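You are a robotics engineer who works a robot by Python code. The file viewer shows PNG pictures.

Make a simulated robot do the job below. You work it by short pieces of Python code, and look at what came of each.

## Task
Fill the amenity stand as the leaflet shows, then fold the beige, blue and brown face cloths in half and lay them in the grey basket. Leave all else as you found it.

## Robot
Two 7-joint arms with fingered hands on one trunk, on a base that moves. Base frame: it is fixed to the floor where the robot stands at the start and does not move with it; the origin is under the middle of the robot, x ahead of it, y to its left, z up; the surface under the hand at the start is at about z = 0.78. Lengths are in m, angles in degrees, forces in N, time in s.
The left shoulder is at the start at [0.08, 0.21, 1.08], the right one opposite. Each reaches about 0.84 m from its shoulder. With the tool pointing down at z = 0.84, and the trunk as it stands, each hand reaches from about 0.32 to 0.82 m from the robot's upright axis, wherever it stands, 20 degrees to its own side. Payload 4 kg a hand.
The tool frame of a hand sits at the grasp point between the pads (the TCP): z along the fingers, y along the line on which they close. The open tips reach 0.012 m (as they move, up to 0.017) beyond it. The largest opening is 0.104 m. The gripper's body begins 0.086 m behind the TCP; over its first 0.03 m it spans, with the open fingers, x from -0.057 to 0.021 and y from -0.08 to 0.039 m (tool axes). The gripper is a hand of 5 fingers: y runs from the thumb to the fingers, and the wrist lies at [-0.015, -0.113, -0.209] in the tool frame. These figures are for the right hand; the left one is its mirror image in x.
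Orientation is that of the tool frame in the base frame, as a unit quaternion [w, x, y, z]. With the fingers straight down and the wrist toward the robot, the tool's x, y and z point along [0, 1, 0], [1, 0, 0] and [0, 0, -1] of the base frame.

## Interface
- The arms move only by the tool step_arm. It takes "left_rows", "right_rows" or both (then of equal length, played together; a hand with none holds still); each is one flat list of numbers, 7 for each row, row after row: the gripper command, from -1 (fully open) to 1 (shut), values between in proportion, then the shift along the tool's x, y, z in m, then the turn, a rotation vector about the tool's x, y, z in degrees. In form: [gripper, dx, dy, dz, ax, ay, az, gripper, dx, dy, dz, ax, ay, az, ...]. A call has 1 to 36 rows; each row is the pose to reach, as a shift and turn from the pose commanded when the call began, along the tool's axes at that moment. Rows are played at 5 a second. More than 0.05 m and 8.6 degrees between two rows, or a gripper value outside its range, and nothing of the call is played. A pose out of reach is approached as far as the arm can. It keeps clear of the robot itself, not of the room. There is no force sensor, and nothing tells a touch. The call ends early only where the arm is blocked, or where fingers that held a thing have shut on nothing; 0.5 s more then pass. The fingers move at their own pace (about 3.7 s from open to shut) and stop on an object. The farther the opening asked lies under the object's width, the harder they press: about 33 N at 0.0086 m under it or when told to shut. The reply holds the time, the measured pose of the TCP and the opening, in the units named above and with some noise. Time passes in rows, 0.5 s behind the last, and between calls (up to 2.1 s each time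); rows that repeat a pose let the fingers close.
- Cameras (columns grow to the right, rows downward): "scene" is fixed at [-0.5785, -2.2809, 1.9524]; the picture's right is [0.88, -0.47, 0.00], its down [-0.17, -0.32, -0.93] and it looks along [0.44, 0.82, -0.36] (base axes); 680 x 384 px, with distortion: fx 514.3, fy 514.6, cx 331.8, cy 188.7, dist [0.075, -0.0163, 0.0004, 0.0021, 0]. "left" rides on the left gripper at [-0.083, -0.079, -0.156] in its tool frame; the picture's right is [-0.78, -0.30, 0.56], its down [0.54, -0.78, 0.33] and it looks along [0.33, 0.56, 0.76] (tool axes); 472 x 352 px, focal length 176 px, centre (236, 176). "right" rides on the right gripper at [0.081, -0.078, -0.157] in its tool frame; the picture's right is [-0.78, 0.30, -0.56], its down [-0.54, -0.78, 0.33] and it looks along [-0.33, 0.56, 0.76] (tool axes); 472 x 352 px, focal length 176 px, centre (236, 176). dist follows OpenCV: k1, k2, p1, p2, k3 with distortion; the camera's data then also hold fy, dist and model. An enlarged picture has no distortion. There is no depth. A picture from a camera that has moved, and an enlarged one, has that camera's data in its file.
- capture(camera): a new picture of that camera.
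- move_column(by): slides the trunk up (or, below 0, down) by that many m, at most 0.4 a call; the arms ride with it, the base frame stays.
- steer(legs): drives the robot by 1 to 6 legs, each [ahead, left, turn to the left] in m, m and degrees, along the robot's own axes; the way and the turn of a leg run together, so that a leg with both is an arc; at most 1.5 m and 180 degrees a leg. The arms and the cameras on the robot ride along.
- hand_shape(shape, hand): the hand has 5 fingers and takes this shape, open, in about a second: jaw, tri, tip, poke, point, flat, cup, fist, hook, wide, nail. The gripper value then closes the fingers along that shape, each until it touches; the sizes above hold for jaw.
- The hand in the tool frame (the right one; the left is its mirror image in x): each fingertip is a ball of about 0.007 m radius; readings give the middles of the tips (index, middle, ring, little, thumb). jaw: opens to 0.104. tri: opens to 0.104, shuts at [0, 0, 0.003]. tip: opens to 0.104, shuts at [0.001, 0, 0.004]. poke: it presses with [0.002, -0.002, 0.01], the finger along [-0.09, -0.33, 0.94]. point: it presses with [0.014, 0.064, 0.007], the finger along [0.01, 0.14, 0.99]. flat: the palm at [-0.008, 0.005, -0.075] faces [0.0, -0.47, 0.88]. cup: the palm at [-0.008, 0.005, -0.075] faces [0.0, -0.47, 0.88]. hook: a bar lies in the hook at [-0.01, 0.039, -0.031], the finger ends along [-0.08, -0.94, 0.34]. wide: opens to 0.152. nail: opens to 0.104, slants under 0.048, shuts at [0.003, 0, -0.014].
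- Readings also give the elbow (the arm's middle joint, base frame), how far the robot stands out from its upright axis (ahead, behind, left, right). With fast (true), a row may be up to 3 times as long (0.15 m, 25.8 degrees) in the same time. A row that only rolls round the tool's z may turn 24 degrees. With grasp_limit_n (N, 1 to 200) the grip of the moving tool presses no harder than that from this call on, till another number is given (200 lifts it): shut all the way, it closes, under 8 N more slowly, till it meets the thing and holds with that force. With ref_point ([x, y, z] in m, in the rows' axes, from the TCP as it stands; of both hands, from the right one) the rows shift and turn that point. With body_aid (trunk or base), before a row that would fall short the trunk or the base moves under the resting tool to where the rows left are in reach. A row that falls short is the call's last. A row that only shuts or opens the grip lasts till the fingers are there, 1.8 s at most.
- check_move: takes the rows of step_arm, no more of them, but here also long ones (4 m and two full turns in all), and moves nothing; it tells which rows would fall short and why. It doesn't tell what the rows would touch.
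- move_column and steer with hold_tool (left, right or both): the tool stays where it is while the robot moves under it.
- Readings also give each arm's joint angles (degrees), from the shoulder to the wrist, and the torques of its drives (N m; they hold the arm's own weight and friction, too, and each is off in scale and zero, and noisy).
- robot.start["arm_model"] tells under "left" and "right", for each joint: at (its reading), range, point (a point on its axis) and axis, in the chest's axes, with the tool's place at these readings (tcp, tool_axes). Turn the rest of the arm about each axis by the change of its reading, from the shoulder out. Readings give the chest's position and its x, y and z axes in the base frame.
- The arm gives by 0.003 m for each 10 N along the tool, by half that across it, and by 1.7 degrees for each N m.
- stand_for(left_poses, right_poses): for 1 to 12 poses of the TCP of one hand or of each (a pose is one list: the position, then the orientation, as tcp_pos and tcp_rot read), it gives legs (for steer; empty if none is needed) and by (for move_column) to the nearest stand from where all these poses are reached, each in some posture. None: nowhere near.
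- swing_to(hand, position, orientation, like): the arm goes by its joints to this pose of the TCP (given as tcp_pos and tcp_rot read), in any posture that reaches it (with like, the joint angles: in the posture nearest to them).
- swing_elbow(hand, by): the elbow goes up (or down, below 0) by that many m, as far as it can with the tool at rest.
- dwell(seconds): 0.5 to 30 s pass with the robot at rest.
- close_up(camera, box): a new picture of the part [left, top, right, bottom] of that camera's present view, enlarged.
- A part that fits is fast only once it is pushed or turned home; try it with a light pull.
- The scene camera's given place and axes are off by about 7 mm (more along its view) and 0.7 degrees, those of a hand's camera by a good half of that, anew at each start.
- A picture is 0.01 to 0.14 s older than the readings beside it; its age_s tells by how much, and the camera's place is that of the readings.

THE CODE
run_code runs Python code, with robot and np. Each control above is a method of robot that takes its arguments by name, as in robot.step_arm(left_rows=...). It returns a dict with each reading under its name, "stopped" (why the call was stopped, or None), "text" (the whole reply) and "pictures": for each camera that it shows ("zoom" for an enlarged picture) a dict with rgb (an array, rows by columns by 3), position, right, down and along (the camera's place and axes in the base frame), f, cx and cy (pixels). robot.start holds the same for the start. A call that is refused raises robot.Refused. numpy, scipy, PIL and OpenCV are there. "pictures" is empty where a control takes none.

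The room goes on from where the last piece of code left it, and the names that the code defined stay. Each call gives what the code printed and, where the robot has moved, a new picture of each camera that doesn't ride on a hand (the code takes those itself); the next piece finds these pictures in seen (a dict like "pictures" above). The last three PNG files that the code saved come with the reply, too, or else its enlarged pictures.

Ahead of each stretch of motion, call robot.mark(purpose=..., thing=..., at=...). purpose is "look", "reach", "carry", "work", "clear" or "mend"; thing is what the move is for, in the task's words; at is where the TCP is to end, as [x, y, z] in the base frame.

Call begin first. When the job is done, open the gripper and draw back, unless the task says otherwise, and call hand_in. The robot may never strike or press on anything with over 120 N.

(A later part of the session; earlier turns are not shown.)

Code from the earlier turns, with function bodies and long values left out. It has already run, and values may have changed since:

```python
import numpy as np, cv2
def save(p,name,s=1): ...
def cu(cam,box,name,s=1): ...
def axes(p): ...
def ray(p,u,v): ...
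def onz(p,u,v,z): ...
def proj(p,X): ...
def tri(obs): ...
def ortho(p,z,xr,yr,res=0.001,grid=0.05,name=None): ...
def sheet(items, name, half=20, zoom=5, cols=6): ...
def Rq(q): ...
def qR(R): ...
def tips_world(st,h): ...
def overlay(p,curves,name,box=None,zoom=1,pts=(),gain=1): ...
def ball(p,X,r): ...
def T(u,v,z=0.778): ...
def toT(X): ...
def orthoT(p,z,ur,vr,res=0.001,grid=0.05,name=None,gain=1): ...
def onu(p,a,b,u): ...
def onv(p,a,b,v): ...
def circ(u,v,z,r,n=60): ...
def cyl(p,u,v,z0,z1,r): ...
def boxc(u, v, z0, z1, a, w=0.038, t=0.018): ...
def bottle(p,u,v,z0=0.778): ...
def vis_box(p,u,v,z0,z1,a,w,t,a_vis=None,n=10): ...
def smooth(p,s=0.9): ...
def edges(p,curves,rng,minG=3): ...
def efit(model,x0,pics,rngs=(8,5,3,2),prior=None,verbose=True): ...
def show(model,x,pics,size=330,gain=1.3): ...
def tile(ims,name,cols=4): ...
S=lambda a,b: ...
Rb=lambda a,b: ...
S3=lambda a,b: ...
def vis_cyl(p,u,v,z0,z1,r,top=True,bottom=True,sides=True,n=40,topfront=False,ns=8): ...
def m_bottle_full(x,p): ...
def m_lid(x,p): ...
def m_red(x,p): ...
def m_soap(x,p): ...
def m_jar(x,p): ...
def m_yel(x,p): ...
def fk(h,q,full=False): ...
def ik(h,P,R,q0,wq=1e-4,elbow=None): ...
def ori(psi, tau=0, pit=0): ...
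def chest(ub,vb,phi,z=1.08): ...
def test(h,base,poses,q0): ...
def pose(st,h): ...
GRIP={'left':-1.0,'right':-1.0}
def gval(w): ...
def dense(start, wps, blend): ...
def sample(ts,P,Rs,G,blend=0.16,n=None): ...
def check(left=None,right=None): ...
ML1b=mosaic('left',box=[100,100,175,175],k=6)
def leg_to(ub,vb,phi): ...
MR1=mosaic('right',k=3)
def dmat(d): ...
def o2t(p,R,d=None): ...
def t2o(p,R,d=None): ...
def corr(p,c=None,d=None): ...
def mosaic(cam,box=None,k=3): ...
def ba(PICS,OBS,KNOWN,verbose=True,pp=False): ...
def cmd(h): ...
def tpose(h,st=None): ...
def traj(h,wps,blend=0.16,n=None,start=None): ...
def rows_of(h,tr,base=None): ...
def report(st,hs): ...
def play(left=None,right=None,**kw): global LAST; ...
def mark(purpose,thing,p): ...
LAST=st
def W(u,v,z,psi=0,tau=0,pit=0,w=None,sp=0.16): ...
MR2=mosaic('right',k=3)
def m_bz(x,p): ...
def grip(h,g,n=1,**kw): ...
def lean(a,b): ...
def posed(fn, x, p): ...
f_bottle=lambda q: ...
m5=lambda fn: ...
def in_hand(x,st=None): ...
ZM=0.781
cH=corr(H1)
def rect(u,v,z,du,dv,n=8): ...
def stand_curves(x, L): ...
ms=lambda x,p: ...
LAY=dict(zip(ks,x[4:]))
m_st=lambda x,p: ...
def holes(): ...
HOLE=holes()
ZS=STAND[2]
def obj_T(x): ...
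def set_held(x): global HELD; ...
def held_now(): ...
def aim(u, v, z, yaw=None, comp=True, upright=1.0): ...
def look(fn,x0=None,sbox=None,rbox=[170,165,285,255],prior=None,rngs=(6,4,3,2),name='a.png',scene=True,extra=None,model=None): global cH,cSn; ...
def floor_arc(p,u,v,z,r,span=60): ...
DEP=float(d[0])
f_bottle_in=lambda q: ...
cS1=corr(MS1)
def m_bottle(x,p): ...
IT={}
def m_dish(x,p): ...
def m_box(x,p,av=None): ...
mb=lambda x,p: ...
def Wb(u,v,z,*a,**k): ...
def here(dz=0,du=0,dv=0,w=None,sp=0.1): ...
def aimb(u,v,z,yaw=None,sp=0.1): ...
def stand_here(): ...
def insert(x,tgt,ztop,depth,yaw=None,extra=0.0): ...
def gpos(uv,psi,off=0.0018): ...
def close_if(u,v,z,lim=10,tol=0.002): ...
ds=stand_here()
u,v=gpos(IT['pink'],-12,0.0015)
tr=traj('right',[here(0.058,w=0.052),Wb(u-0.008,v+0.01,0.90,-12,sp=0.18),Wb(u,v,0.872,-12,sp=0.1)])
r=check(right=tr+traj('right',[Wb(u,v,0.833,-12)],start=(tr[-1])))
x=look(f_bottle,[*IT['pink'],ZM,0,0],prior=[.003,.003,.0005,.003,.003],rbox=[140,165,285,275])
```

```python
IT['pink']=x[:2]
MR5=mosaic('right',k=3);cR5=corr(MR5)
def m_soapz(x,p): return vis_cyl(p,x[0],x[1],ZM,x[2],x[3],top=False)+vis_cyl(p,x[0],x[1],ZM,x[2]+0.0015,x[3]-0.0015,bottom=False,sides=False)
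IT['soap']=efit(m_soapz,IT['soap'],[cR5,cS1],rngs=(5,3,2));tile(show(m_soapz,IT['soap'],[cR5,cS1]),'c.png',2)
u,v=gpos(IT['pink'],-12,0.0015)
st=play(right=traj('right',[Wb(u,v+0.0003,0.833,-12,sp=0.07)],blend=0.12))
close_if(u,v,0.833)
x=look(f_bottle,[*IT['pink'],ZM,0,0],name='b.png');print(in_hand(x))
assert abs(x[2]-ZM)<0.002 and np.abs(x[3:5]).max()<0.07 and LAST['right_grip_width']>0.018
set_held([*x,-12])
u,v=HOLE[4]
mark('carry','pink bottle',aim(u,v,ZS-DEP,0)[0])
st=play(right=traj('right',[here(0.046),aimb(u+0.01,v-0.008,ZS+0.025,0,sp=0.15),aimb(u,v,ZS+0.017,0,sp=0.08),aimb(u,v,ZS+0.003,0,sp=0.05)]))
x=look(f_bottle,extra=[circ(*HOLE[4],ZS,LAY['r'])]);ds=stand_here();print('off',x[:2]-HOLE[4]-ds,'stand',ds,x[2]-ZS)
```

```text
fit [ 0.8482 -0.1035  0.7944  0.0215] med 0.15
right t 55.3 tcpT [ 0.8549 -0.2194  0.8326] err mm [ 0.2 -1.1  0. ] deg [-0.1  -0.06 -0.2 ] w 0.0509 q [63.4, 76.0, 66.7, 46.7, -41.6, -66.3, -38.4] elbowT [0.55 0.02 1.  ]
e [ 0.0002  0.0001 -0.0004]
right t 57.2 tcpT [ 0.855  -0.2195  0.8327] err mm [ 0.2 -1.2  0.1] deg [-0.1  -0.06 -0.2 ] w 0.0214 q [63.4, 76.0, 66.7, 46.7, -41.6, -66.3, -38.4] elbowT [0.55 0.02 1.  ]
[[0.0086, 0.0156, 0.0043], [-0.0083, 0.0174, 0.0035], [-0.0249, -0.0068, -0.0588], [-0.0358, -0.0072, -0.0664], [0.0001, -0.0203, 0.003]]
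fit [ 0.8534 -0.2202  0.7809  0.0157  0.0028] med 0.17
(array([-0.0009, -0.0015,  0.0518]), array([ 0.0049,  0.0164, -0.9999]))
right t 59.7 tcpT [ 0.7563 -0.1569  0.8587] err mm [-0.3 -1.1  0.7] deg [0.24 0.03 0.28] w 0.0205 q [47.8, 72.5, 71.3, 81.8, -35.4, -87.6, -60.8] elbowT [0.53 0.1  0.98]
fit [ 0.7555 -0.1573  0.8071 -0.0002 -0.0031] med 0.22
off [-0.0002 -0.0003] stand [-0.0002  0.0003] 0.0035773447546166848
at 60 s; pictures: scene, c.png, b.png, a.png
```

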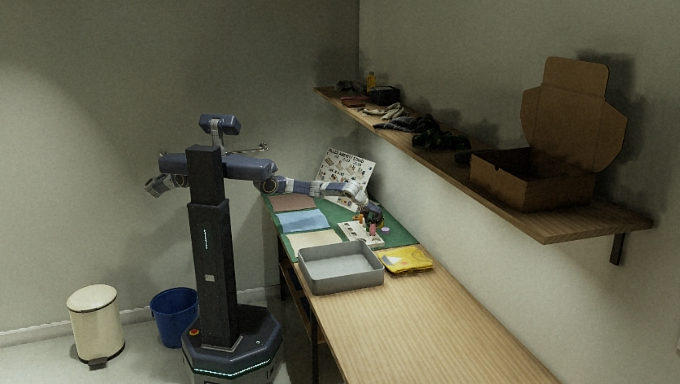

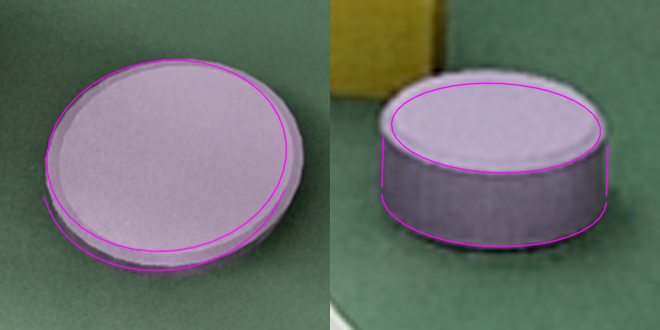

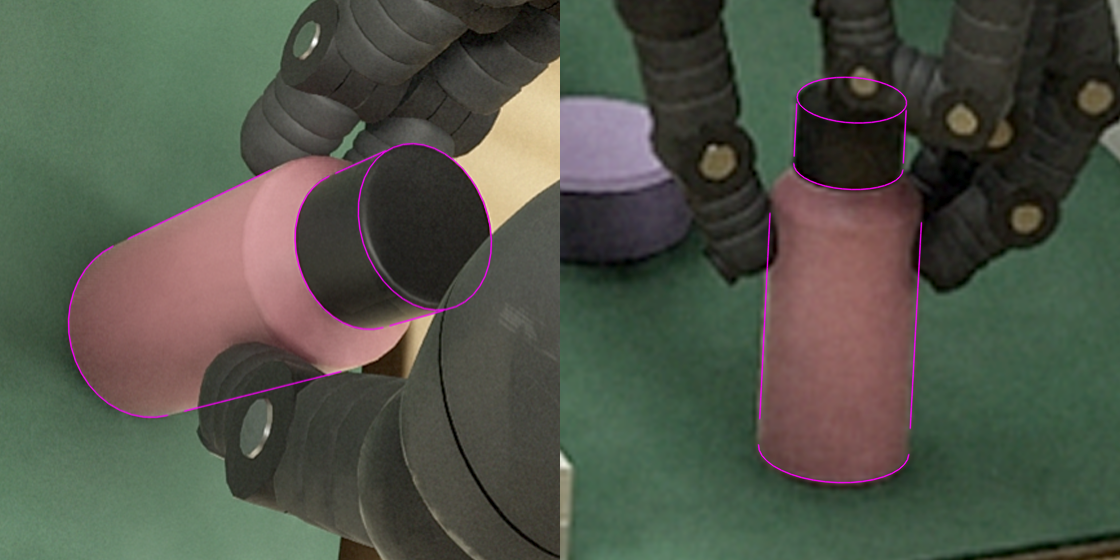

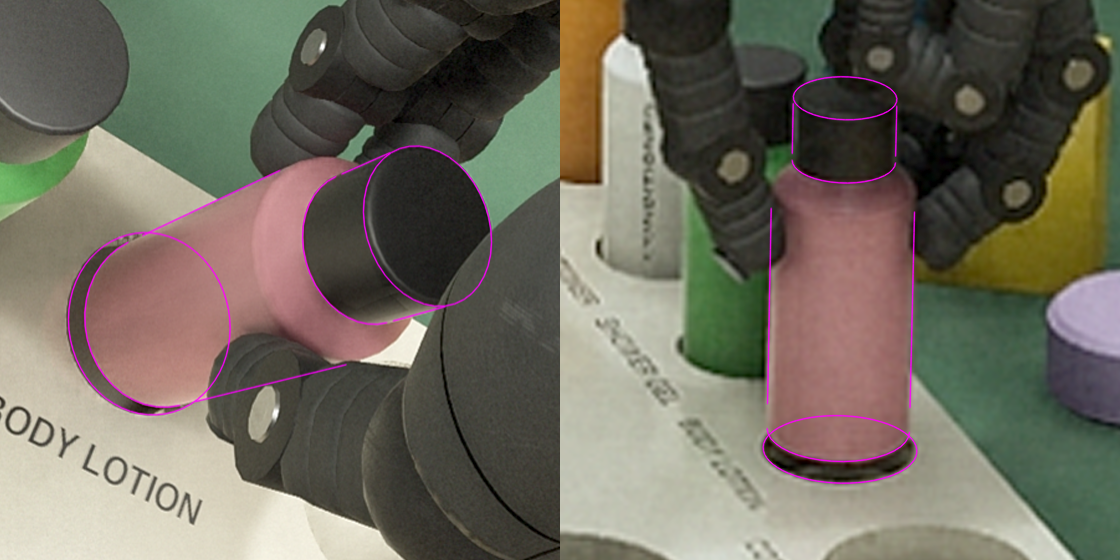

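```python
st=insert(x,HOLE[4]+ds,ZS,DEP)
x=look(f_bottle_in,extra=[circ(*HOLE[4],ZS,LAY['r'])],name='c.png');print(x[:2]-HOLE[4],x[2]-ZS)
cR2,cL1b,cR1=corr(MR2),corr(ML1b),corr(MR1)
IT['jar']=efit(m_jar,[0.553,0.602,0.821,0.021,0.017],[cR2,cL1b,cS1],rngs=(5,3,2));ims=show(m_jar,IT['jar'],[cR2,cL1b])
mb=lambda x,p:m_box(x,p,-5);IT['blue']=efit(mb,[0.594,0.606,-5],[cL1b,cS1],rngs=(5,3,2));ims+=show(mb,IT['blue'],[cL1b,cS1]);tile(ims,'a.png')
print('wall',toT(onz(cR2,100,498,ZM)),toT(onz(cR2,700,491,ZM)),toT(onz(cL1b,328/2,195/2,ZM)),toT(onz(cL1b,412/2,890/2,ZM)))
overlay(cR2,[],'b.png',[380,440,800,680],3,gain=1.8)
```

```text
right t 61.1 tcpT [ 0.7567 -0.1563  0.8443] err mm [-0.2 -1.   1.8] deg [ 0.05  0.07 -0.13] w 0.0205 q [47.5, 70.6, 72.3, 81.7, -33.6, -86.2, -61.7] elbowT [0.53 0.1  0.97]
held [ 0.7561 -0.1569  0.7927 -0.0033 -0.0005  0.4103] off [0.0003 0.0001] -0.01082369641561376
fit [ 0.7558 -0.1566  0.7926  0.0036 -0.0057] med 0.14
[-0.0002  0.0008] -0.010950324623101748
fit [0.5519 0.6003 0.822  0.0209 0.0171] med 0.26
fit [ 0.5935  0.6065 -5.062 ] med 0.25
wall [0.3483 0.6627 0.781 ] [0.6024 0.6633 0.781 ] [0.6757 0.663  0.781 ] [0.4775 0.6625 0.781 ]
at 61 s; pictures: scene, c.png, a.png, b.png
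```

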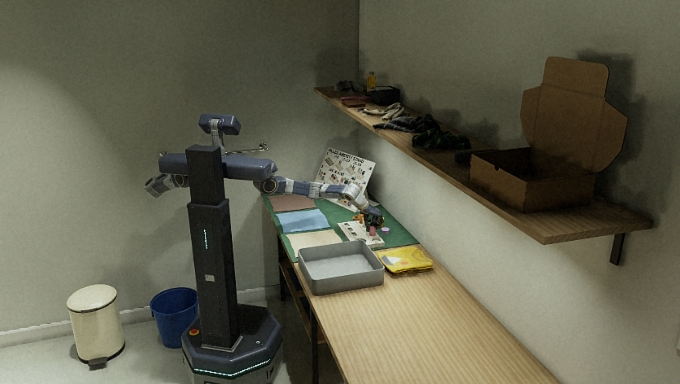

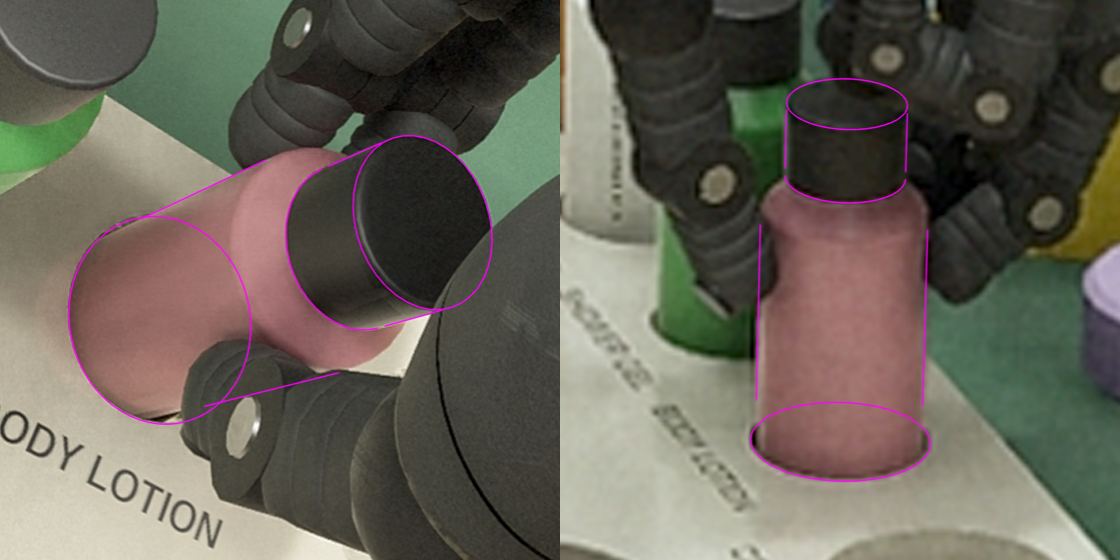

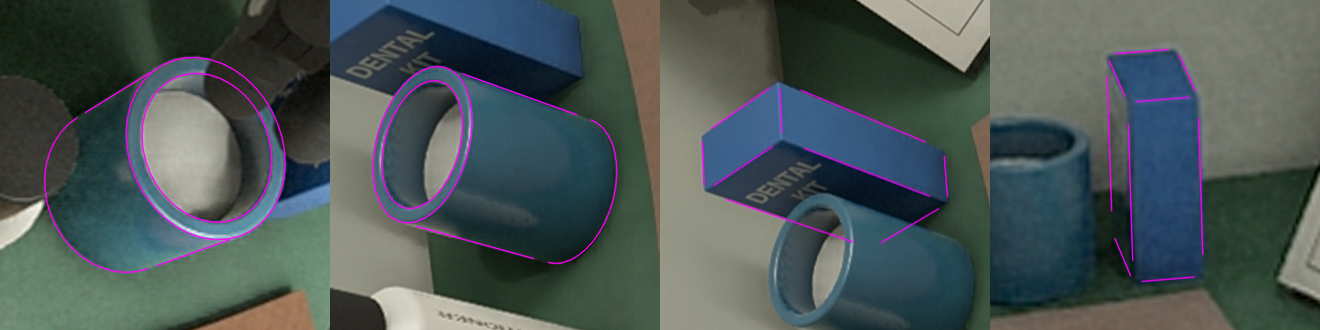

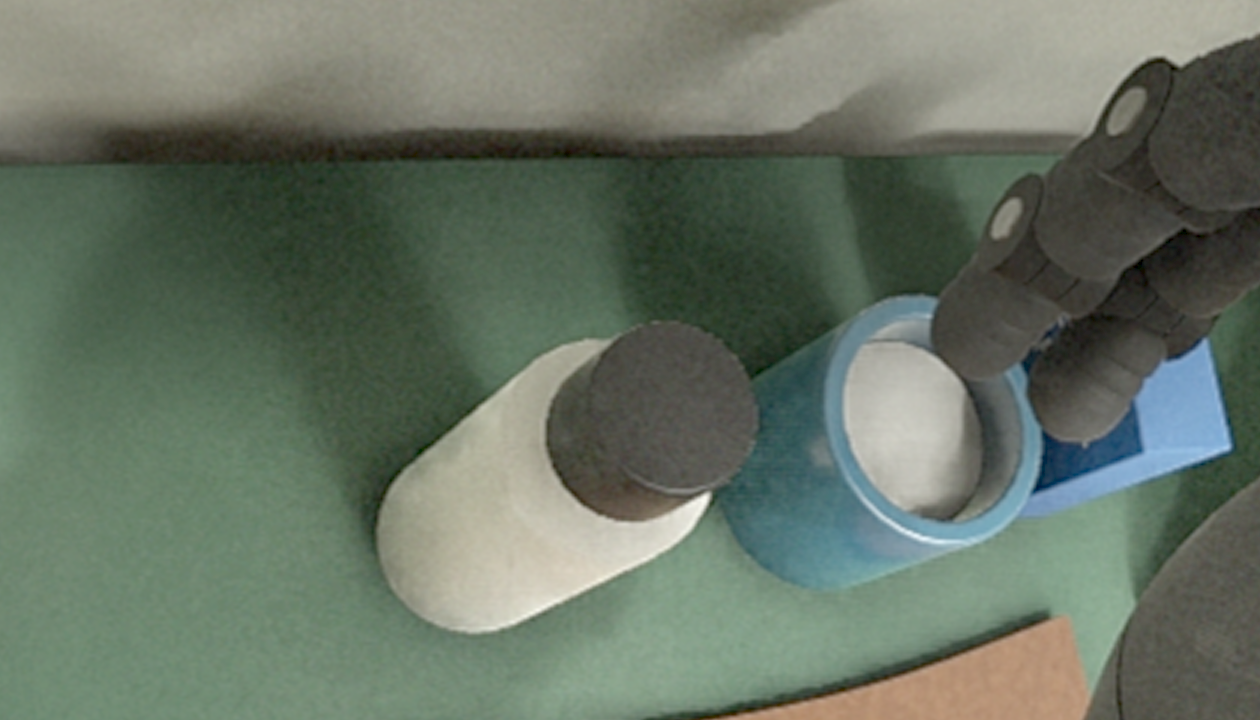

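```python
mark('clear','pink bottle',cmd('right')[0]+[0,0,0.05])
st=grip('right',gval(0.052),1);print(st['right_fingertips'])
Sx=corr(mosaic('scene',box=[345,190,405,240],k=6));Hx=corr(mosaic('right',box=[200,130,320,250],k=6))
p,R=tpose('right')
def toolgrid(p,R,x,ys,zs):
    return [np.array([p+R@[x,y,z] for z in(zs[0],zs[-1])]) for y in ys]+[np.array([p+R@[x,y,z] for y in(ys[0],ys[-1])]) for z in zs]
g=toolgrid(p,R,-0.009,np.arange(-0.06,0.081,0.02),np.arange(-0.10,0.021,0.02))
uv=proj(Sx,np.vstack(g));b=[*(uv.min(0)-15),*(uv.max(0)+15)]
overlay(Sx,g,'a.png',b,5,gain=1.7)
```

```text
right t 62.8 tcpT [ 0.7569 -0.1562  0.8433] err mm [ 0.  -0.9  0.8] deg [ 0.05  0.07 -0.13] w 0.052 q [47.5, 70.6, 72.4, 81.6, -33.6, -86.1, -61.6] elbowT [0.53 0.1  0.97]
[[0.0094, 0.0334, 0.0037], [-0.0085, 0.0336, 0.0038], [-0.025, -0.0068, -0.0561], [-0.0364, -0.0081, -0.0623], [-0.0004, -0.0347, 0.003]]
at 63 s; pictures: scene, a.png
```

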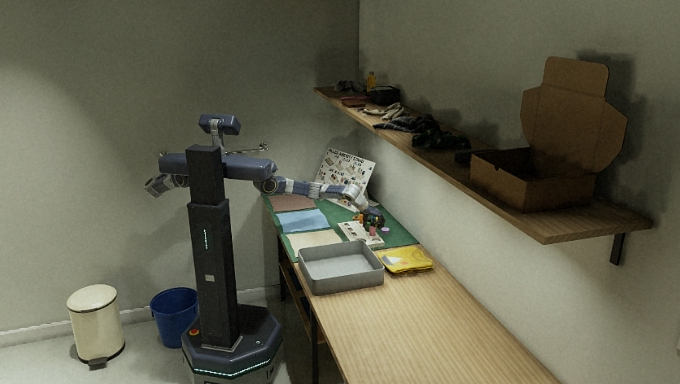

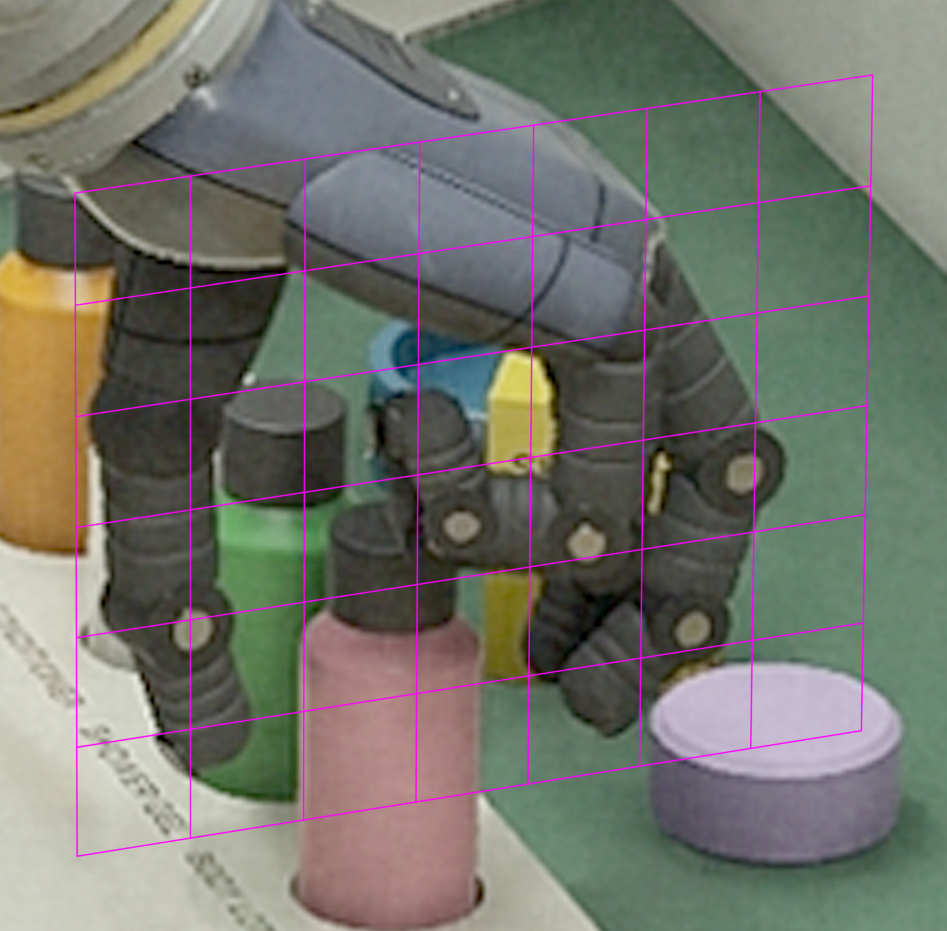

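```python
u,v=gpos(IT['jar'],76,0.0005)
mark('reach','cotton pad jar',T(u,v,0.8145))
tr=traj('right',[here(0.06),W(0.68,0.0,0.925,15,0,2,sp=0.2),W(0.565,0.42,0.915,62,0,8,sp=0.22),Wb(u,v-0.012,0.875,76,0,9,sp=0.15),Wb(u,v,0.848,76,0,9,sp=0.08)])
print(len(tr));r=check(right=tr+traj('right',[Wb(u,v,0.8145,76,0,9)],start=tr[-1]))
assert 'every row is in reach' in r['text']
st=play(right=tr)
f_jar=lambda q:vis_cyl(q,0,0,0.0005,0.041,0.021)+vis_cyl(q,0,0,0,0.041,0.017,bottom=False,sides=False)
x=look(f_jar,[*IT['jar'][:2],ZM,0,0],prior=[.003,.003,.001,.003,.003],rbox=[160,150,285,255]);print(x[:2]-IT['jar'][:2])
save(cH,'b.png',1.3);save(cSn,'c.png',2)
```

```text
29
every row is in reach
right fingertips at the last pose, as now bent (base frame): [[0.667, 0.511, 0.816], [0.684, 0.503, 0.816], [0.677, 0.452, 0.869], [0.686, 0.446, 0.875], [0.647, 0.447, 0.806]]
right t 69.6 tcpT [0.5518 0.6007 0.8486] err mm [-0.2 -1.   1. ] deg [-0.02  0.17  0.02] w 0.0517 q [-23.9, 72.8, 65.8, 55.3, -29.4, -65.3, -47.3] elbowT [0.27 0.31 0.98]
fit [ 0.5524  0.6003  0.7808 -0.0091 -0.0049] med 0.28
[0.0006 0.    ]
at 70 s; pictures: scene, a.png, b.png, c.png
```

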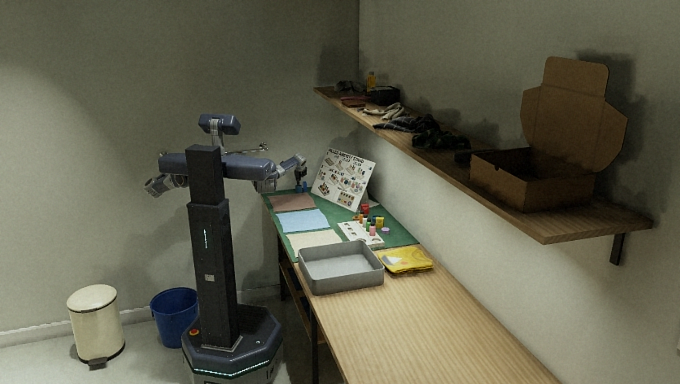

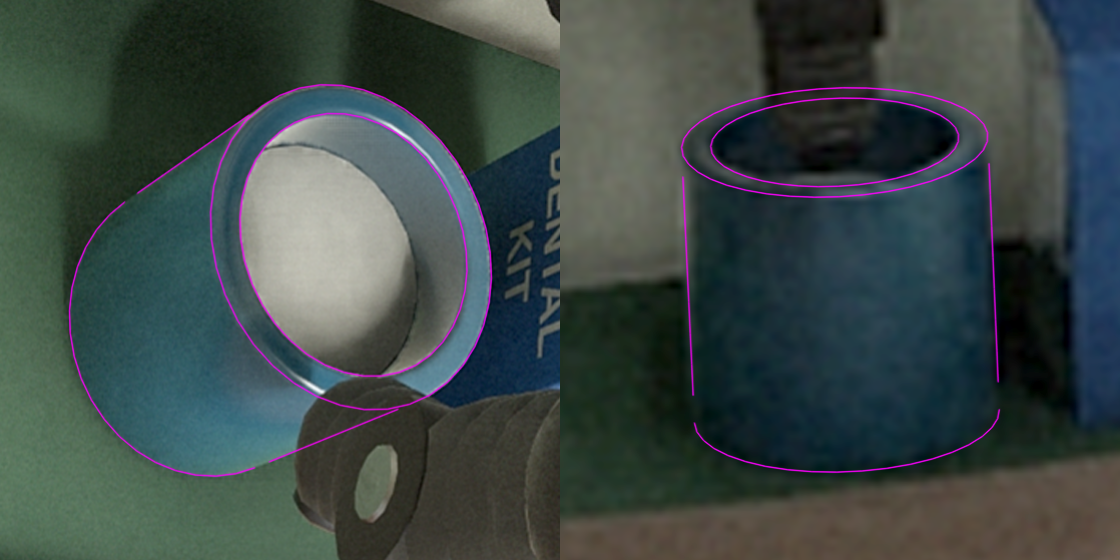

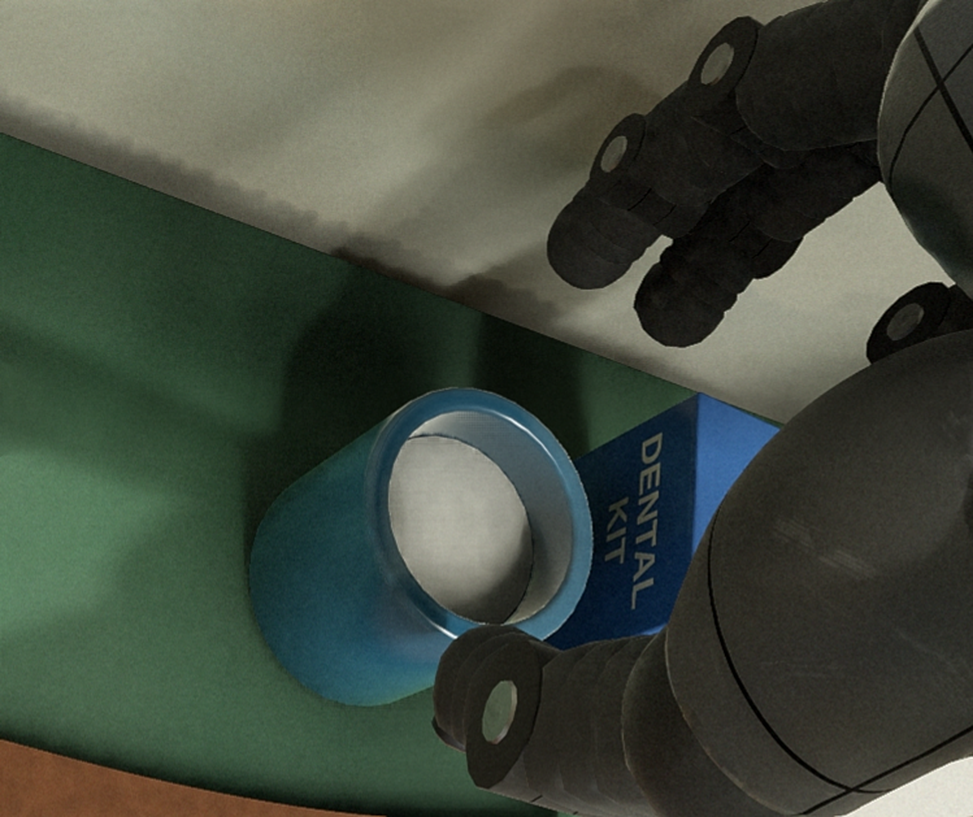

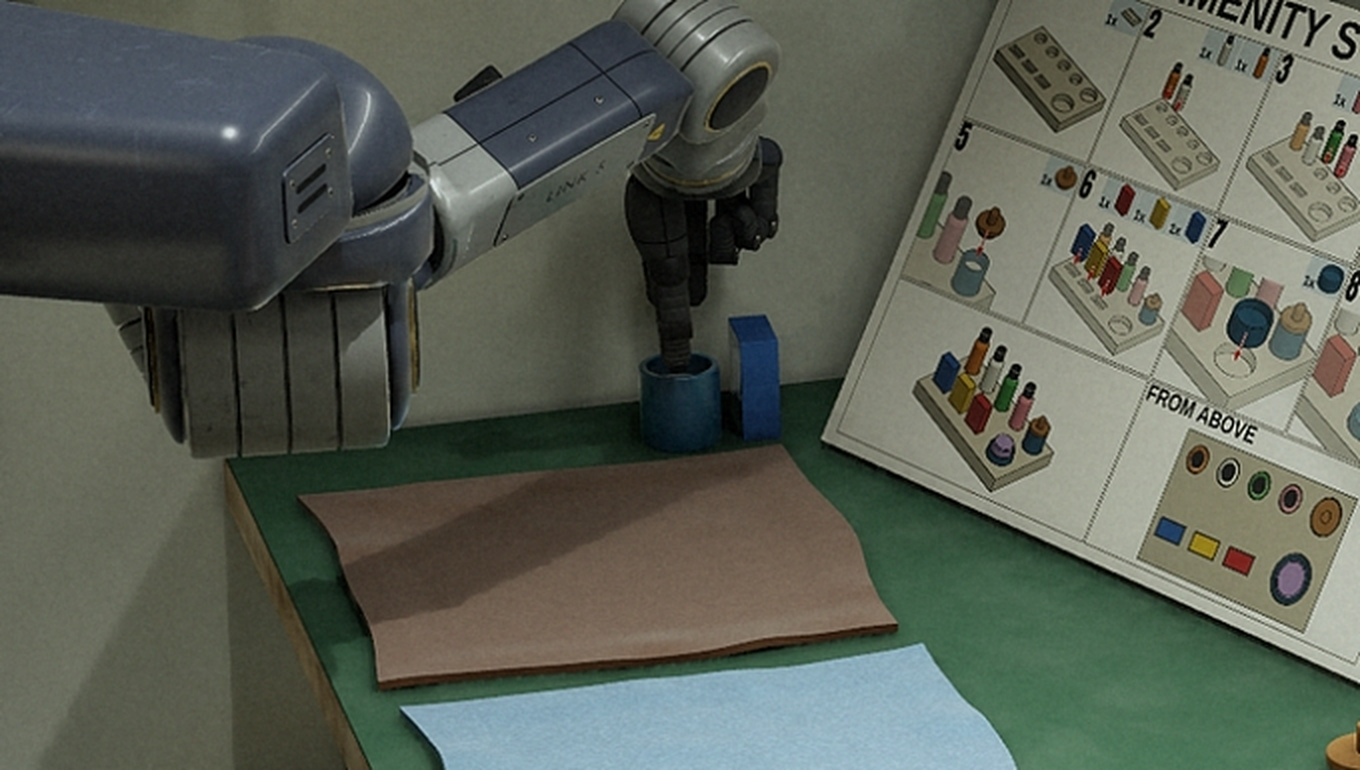

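```python
IT['jar'][:2]=x[:2]
u,v=gpos(IT['jar'],80,0.0003)
st=play(right=traj('right',[Wb(u,v,0.836,79,-7,8,sp=0.06),Wb(u,v,0.8147,80,-8,8,sp=0.05)],blend=0.12))
close_if(u,v,0.815)
x=look(f_jar,[*IT['jar'][:2],ZM,0,0],rbox=[160,150,285,255]);print(in_hand(x))
save(cH,'b.png',1.3);save(cSn,'c.png',2)
```

```text
right t 71.1 tcpT [0.553  0.6008 0.8144] err mm [ 0.5 -0.7  0.1] deg [ 0.26  0.01 -0.12] w 0.0517 q [-25.0, 68.2, 63.3, 54.4, -28.4, -60.6, -52.4] elbowT [0.27 0.3  0.96]
e [ 0.0005  0.0002 -0.0006]
right t 72.6 tcpT [0.5532 0.6007 0.8148] err mm [ 0.7 -0.8  0.5] deg [ 0.17  0.14 -0.11] w 0.0322 q [-25.0, 68.2, 63.3, 54.5, -28.4, -60.6, -52.4] elbowT [0.27 0.3  0.96]
[[0.0092, 0.0227, 0.0048], [-0.0088, 0.0229, 0.003], [-0.0245, -0.0068, -0.0601], [-0.0363, -0.008, -0.0663], [0.0, -0.0268, 0.0022]]
fit [ 0.5531  0.6008  0.7805 -0.0096 -0.0046] med 0.19
(array([ 0.0049, -0.0045,  0.0336]), array([-0.1285,  0.1287, -0.9833]))
at 73 s; pictures: scene, a.png, b.png, c.png
```

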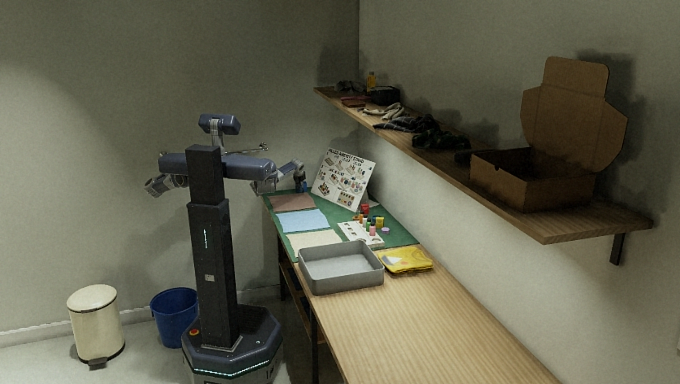

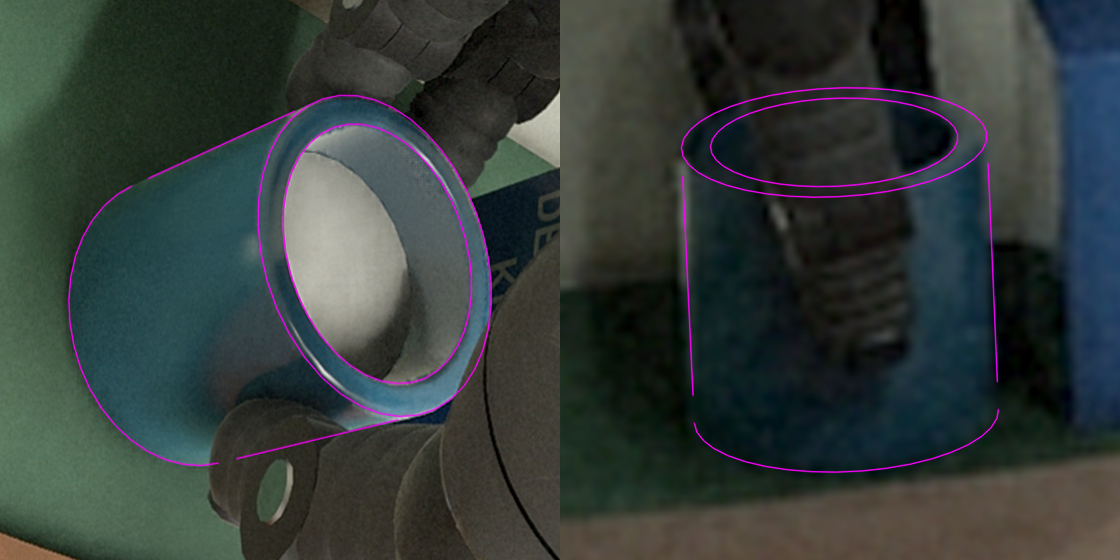

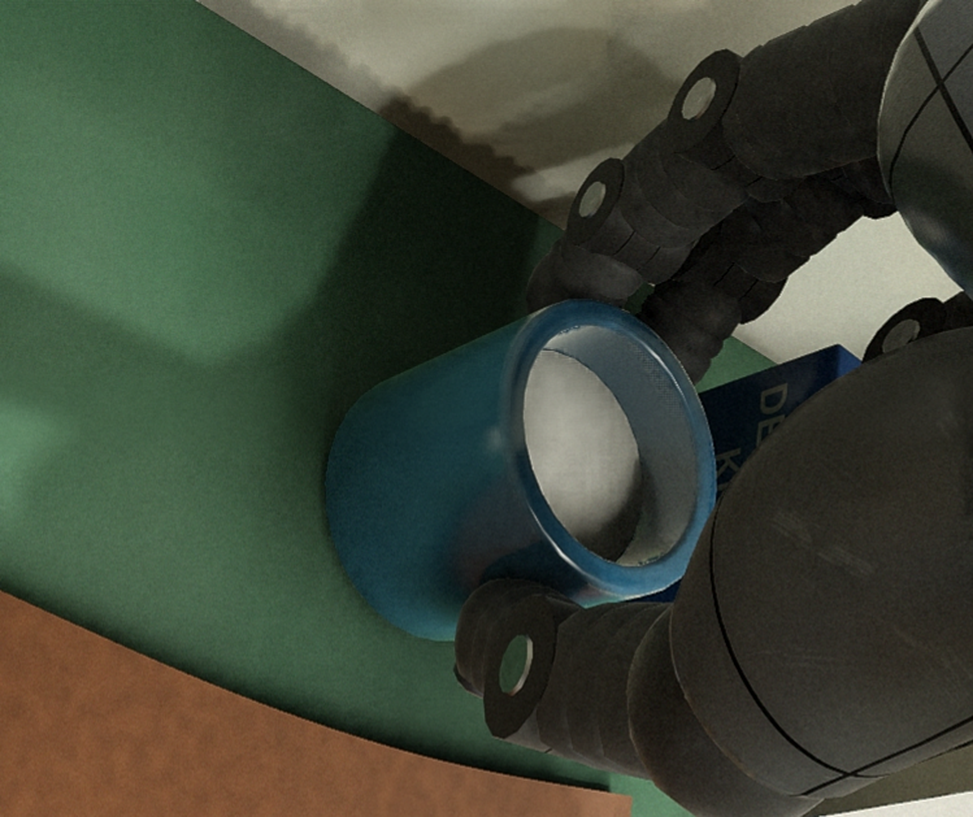

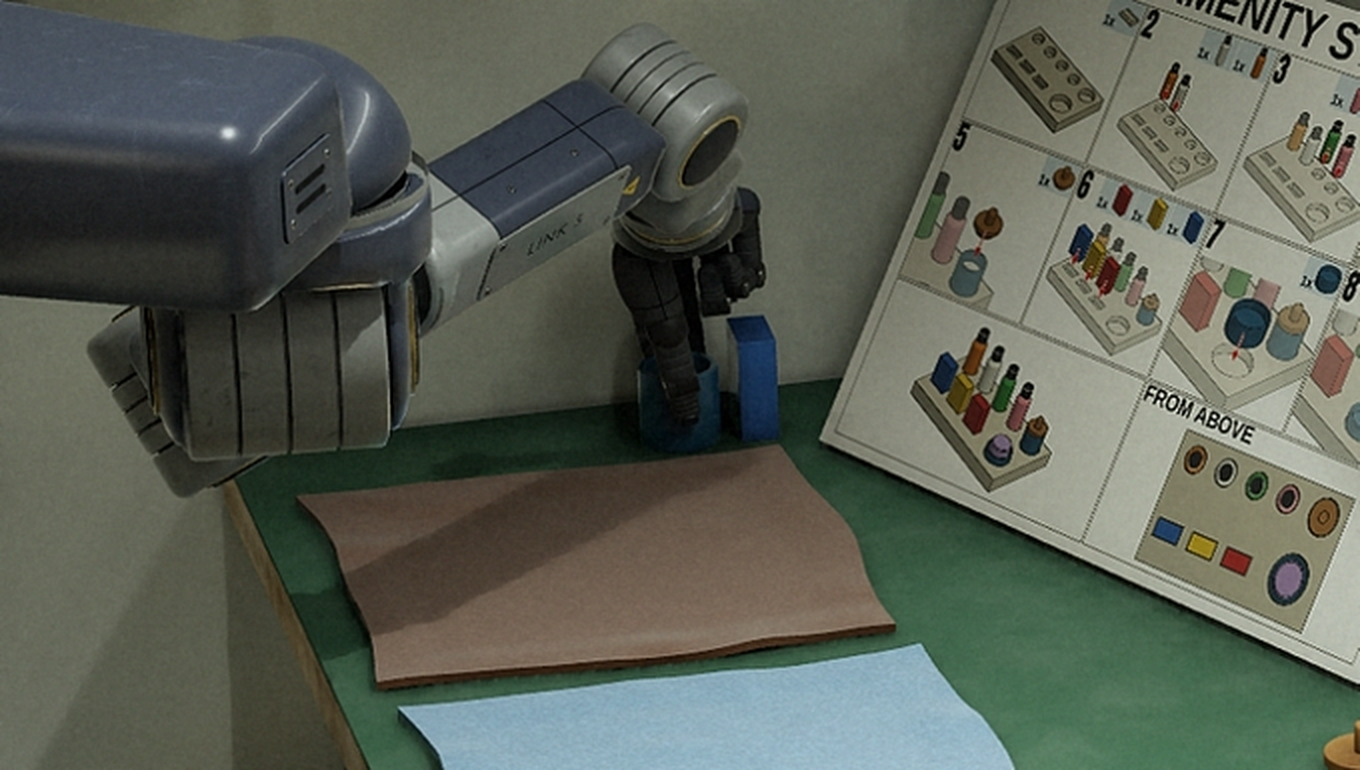

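```python
set_held([*x,80])
u,v=HOLE[5]
mark('carry','cotton pad jar',aim(u,v,ZS-DEP,0)[0])
tr=traj('right',[here(0.035,-0.004,-0.008,sp=0.08),aimb(0.56,0.45,0.865,66,sp=0.18),aimb(0.65,0.0,0.88,18,sp=0.22),aimb(0.72,-0.208,0.865,2,sp=0.2),aimb(u,v,ZS+0.025,0,sp=0.12),aimb(u,v,ZS+0.003,0,sp=0.06)])
print(len(tr));r=check(right=tr);assert 'every row is in reach' in r['text']
st=play(right=tr);print(st['right_fingertips'])
x=look(f_jar,extra=[circ(*HOLE[5],ZS,LAY['jr'])],rbox=[160,150,285,255]);ds=stand_here();print('off',x[:2]-HOLE[5]-ds,'stand',ds,x[2]-ZS)
```

```text
30
every row is in reach
right fingertips at the last pose, as now bent (base frame): [[0.718, -0.361, 0.838], [0.714, -0.379, 0.841], [0.675, -0.379, 0.902], [0.672, -0.389, 0.909], [0.667, -0.361, 0.834]]
right t 79.4 tcpT [ 0.7533 -0.2177  0.8409] err mm [ 0.2 -1.   0.5] deg [ 0.16 -0.22  0.02] w 0.0331 q [51.5, 71.1, 77.3, 82.6, -29.2, -79.0, -75.1] elbowT [0.54 0.08 0.98]
[[0.009, 0.0234, 0.0044], [-0.0088, 0.0229, 0.003], [-0.0251, -0.0053, -0.0658], [-0.037, -0.0064, -0.0704], [0.0, -0.0268, 0.0022]]
fit [ 0.7533 -0.2179  0.8066 -0.0083  0.0073] med 0.35
off [ 0.0007 -0.0013] stand [-0.0004  0.0004] 0.0030354344157911273
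at 79 s; pictures: scene, a.png
```

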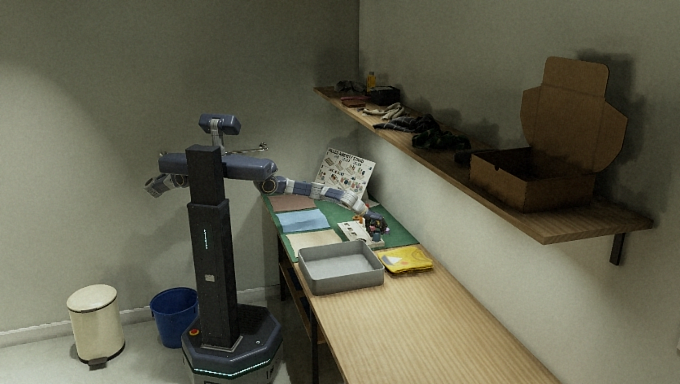

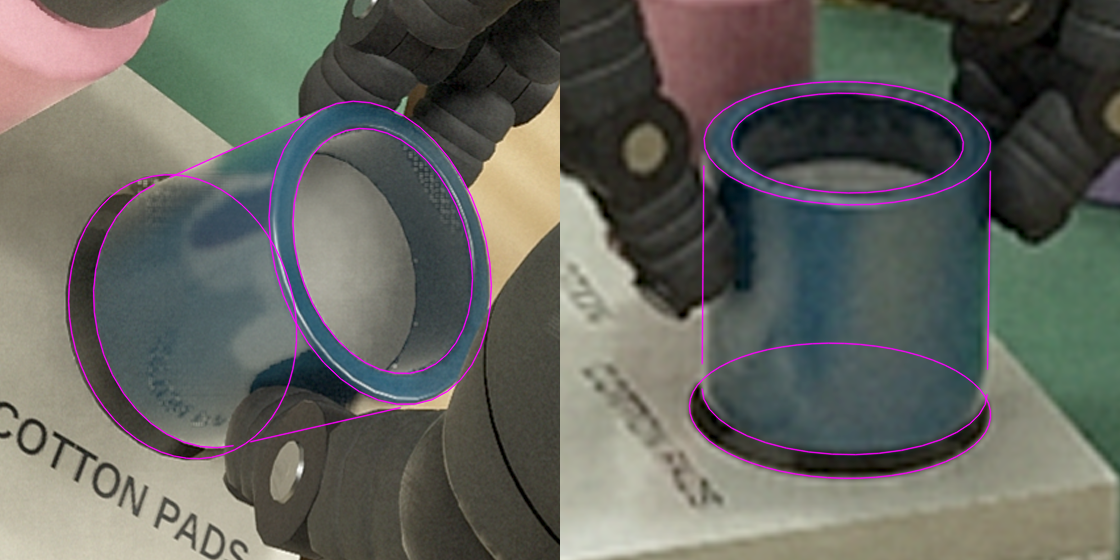

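```python
st=insert(x,HOLE[5]+ds,ZS,DEP,extra=-0.0003)
f_jar_in=lambda q:vis_cyl(q,0,0,0.013,0.041,0.021,bottom=False)+vis_cyl(q,0,0,0,0.041,0.017,bottom=False,sides=False)
x=look(f_jar_in,extra=[circ(*HOLE[5],ZS,LAY['jr'])],rbox=[160,150,285,255]);print(x[:2]-HOLE[5],x[2]-ZS)
Lz=corr(mosaic('scene',box=[345,205,370,228],k=6))
uv=proj(Lz,T(*IT['lid'][:2],0.79))
overlay(Lz,[circ(*IT['lid'][:2],ZM,0.016),circ(*IT['lid'][:2],0.7866,0.0207)],'b.png',[uv[0]-45,uv[1]-35,uv[0]+45,uv[1]+35],10,gain=2)
```

```text
right t 81.1 tcpT [ 0.7529 -0.2164  0.8265] err mm [ 0.2 -0.8  0.7] deg [ 0.15 -0.11  0.02] w 0.0335 q [51.6, 69.7, 78.1, 81.8, -28.1, -78.1, -75.1] elbowT [0.53 0.08 0.97]
held [ 0.7527 -0.2163  0.7922 -0.0001 -0.0019  0.0179] off [0.0001 0.0003] -0.011363950649389887
fit [ 0.7522 -0.216   0.7925  0.0061  0.0014] med 0.29
[-0.0008  0.001 ] -0.011029964723204055
at 81 s; pictures: scene, a.png, b.png
```

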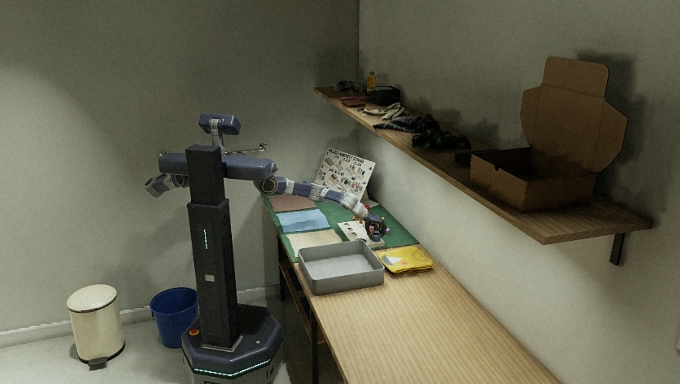

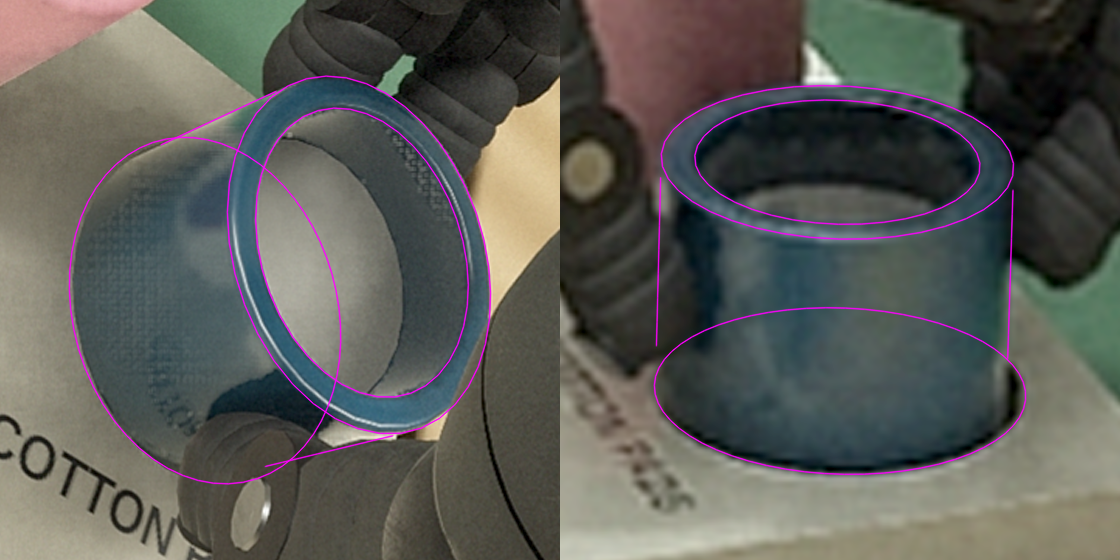

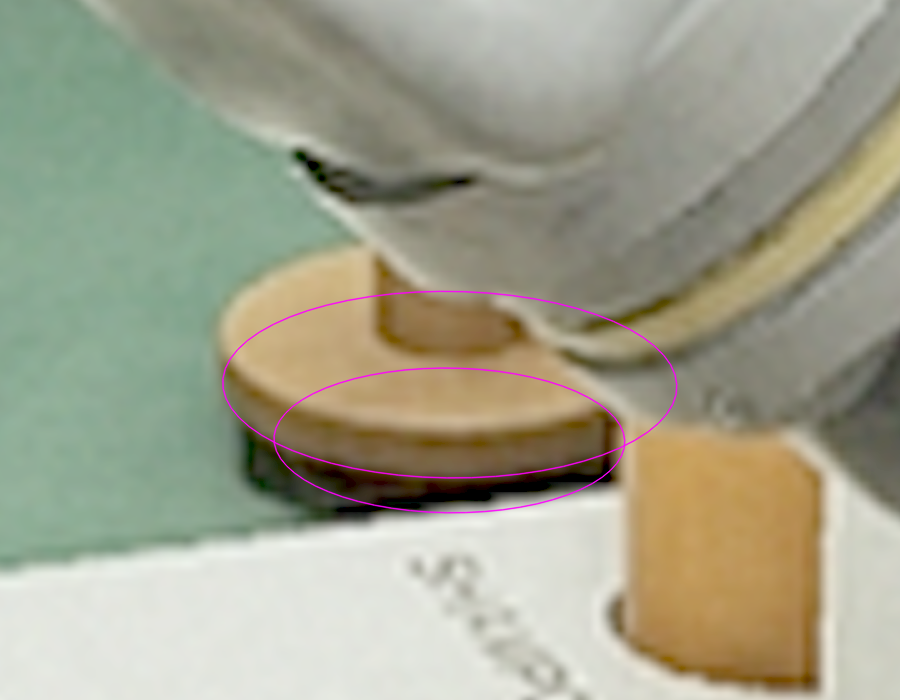

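```python
mark('clear','cotton pad jar',cmd('right')[0]+[0,0,0.06])
st=grip('right',gval(0.053),1)
xj5=look(f_jar_in,[*HOLE[5],ZS-DEP+0.0005,0,0],rbox=[160,150,285,255],prior=[.002,.002,.001,.002,.002],name='c.png');print('jar',xj5,xj5[:2]-HOLE[5])
u,v=gpos(IT['lid'],5,0.0013)
mark('reach','jar lid',T(u,v,0.8045))
tr=traj('right',[here(0.045,sp=0.1),W(0.745,-0.20,0.908,0,w=0.053,sp=0.14),W(0.745,0.07,0.908,5,w=0.032,sp=0.2),Wb(u,v,0.865,5,w=0.03,sp=0.14),Wb(u,v,0.8045,5,sp=0.08)])
st=play(right=tr);print(st['right_fingertips'])
f_lid=lambda q:vis_cyl(q,0,0,0.006,0.011,0.0208,sides=False,n=60)+vis_cyl(q,0,0,0.011,0.024,0.0067,ns=4)
x=look(f_lid,[*IT['lid'][:2],ZM,0,0],prior=[.003,.003,.001,.003,.003],rngs=(4,3,2));print(x[:2]-IT['lid'][:2])
```

```text
right t 82.6 tcpT [ 0.7528 -0.2163  0.8269] err mm [ 0.1 -0.7  1.1] deg [ 0.15 -0.11  0.02] w 0.0535 q [51.6, 69.7, 78.1, 81.8, -28.2, -78.2, -75.1] elbowT [0.53 0.08 0.97]
fit [ 0.7526 -0.216   0.7922 -0.0038 -0.0019] med 0.4
jar [ 0.7526 -0.216   0.7922 -0.0038 -0.0019] [-0.0004  0.0011]
right t 86.9 tcpT [0.7573 0.0917 0.8054] err mm [-0.1 -0.6  1.3] deg [-0.01 -0.16 -0.13] w 0.0299 q [7.9, 63.7, 76.5, 90.7, -40.1, -73.2, -39.6] elbowT [0.41 0.24 0.94]
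[[0.0092, 0.0217, 0.0042], [-0.0088, 0.0215, 0.0029], [-0.0258, -0.007, -0.0549], [-0.0357, -0.0079, -0.0623], [-0.0008, -0.0234, 0.0028]]
fit [ 0.756   0.0913  0.7808  0.0048 -0.0121] med 0.25
[-0.0001  0.    ]
at 87 s; pictures: scene, c.png, a.png
```

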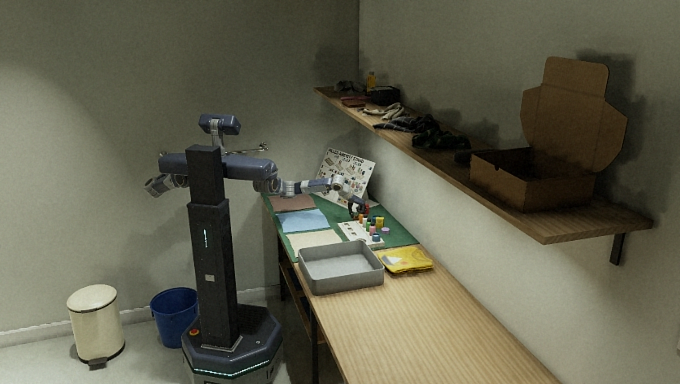

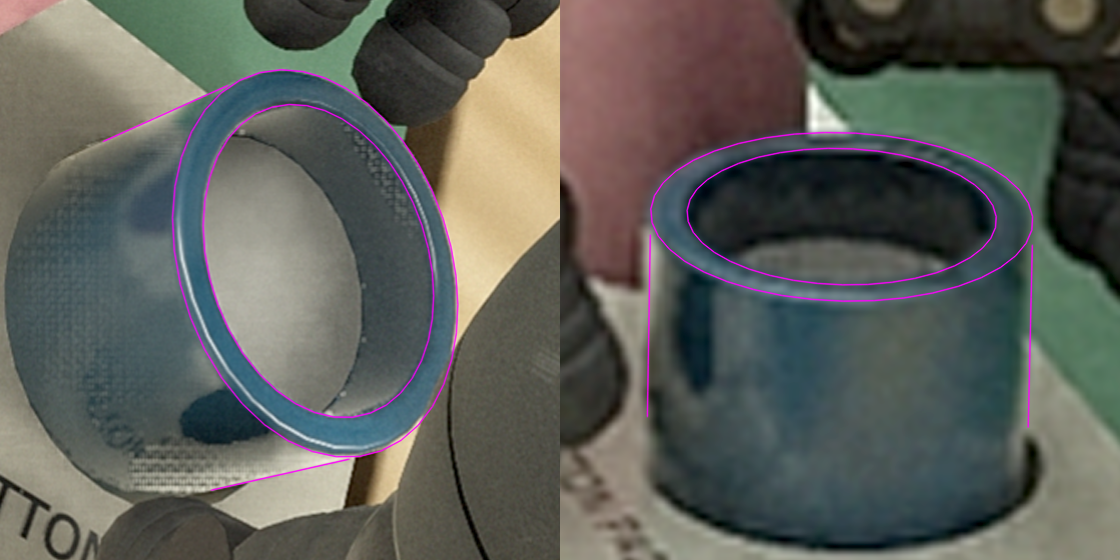

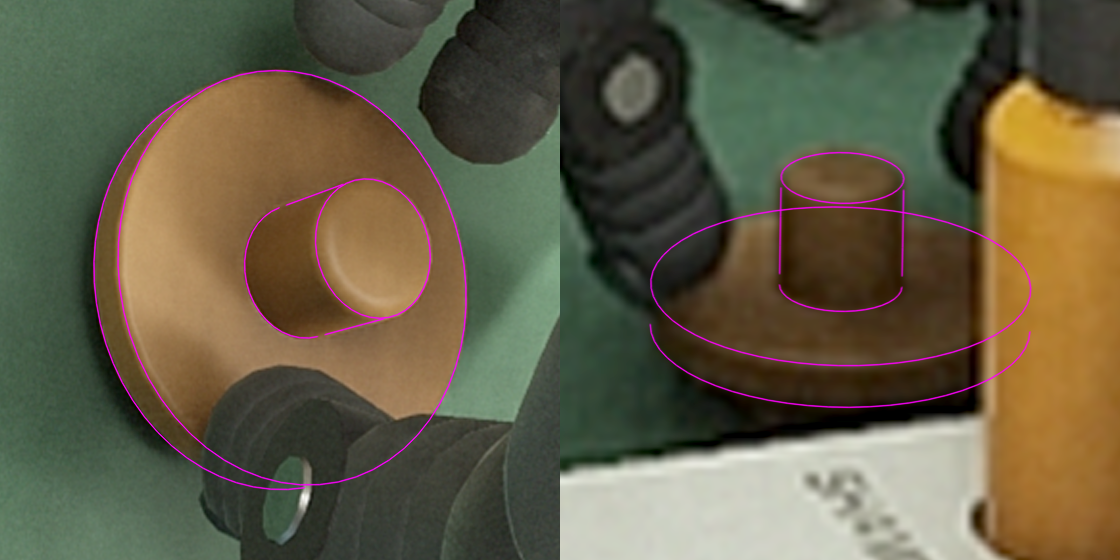

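```python
p,R=cmd('right')
st=play(right=[(p-[0,0,0.0012],R,1.0),(p-[0,0,0.0012],R,1.0)],grasp_limit_n=8);print(st['right_fingertips'])
x=look(f_lid,[*IT['lid'][:2],ZM,0,0],rngs=(6,4,3,2));print(in_hand(x))
```

```text
right t 88.5 tcpT [0.7571 0.091  0.8041] err mm [-0.3 -1.3  1.2] deg [-0.01 -0.16 -0.13] w 0.0043 q [8.0, 63.5, 76.6, 90.5, -39.9, -73.0, -39.7] elbowT [0.41 0.24 0.94]
[[0.0082, 0.0095, 0.004], [-0.0082, 0.0079, 0.0042], [-0.0243, -0.0073, -0.058], [-0.0366, -0.0085, -0.0641], [-0.0002, -0.0108, 0.0025]]
fit [ 0.7579  0.092   0.7813 -0.0105 -0.007 ] med 0.18
(array([0.001 , 0.0008, 0.0228]), array([-0.0089, -0.0109, -0.9999]))
at 89 s; pictures: scene, a.png
```

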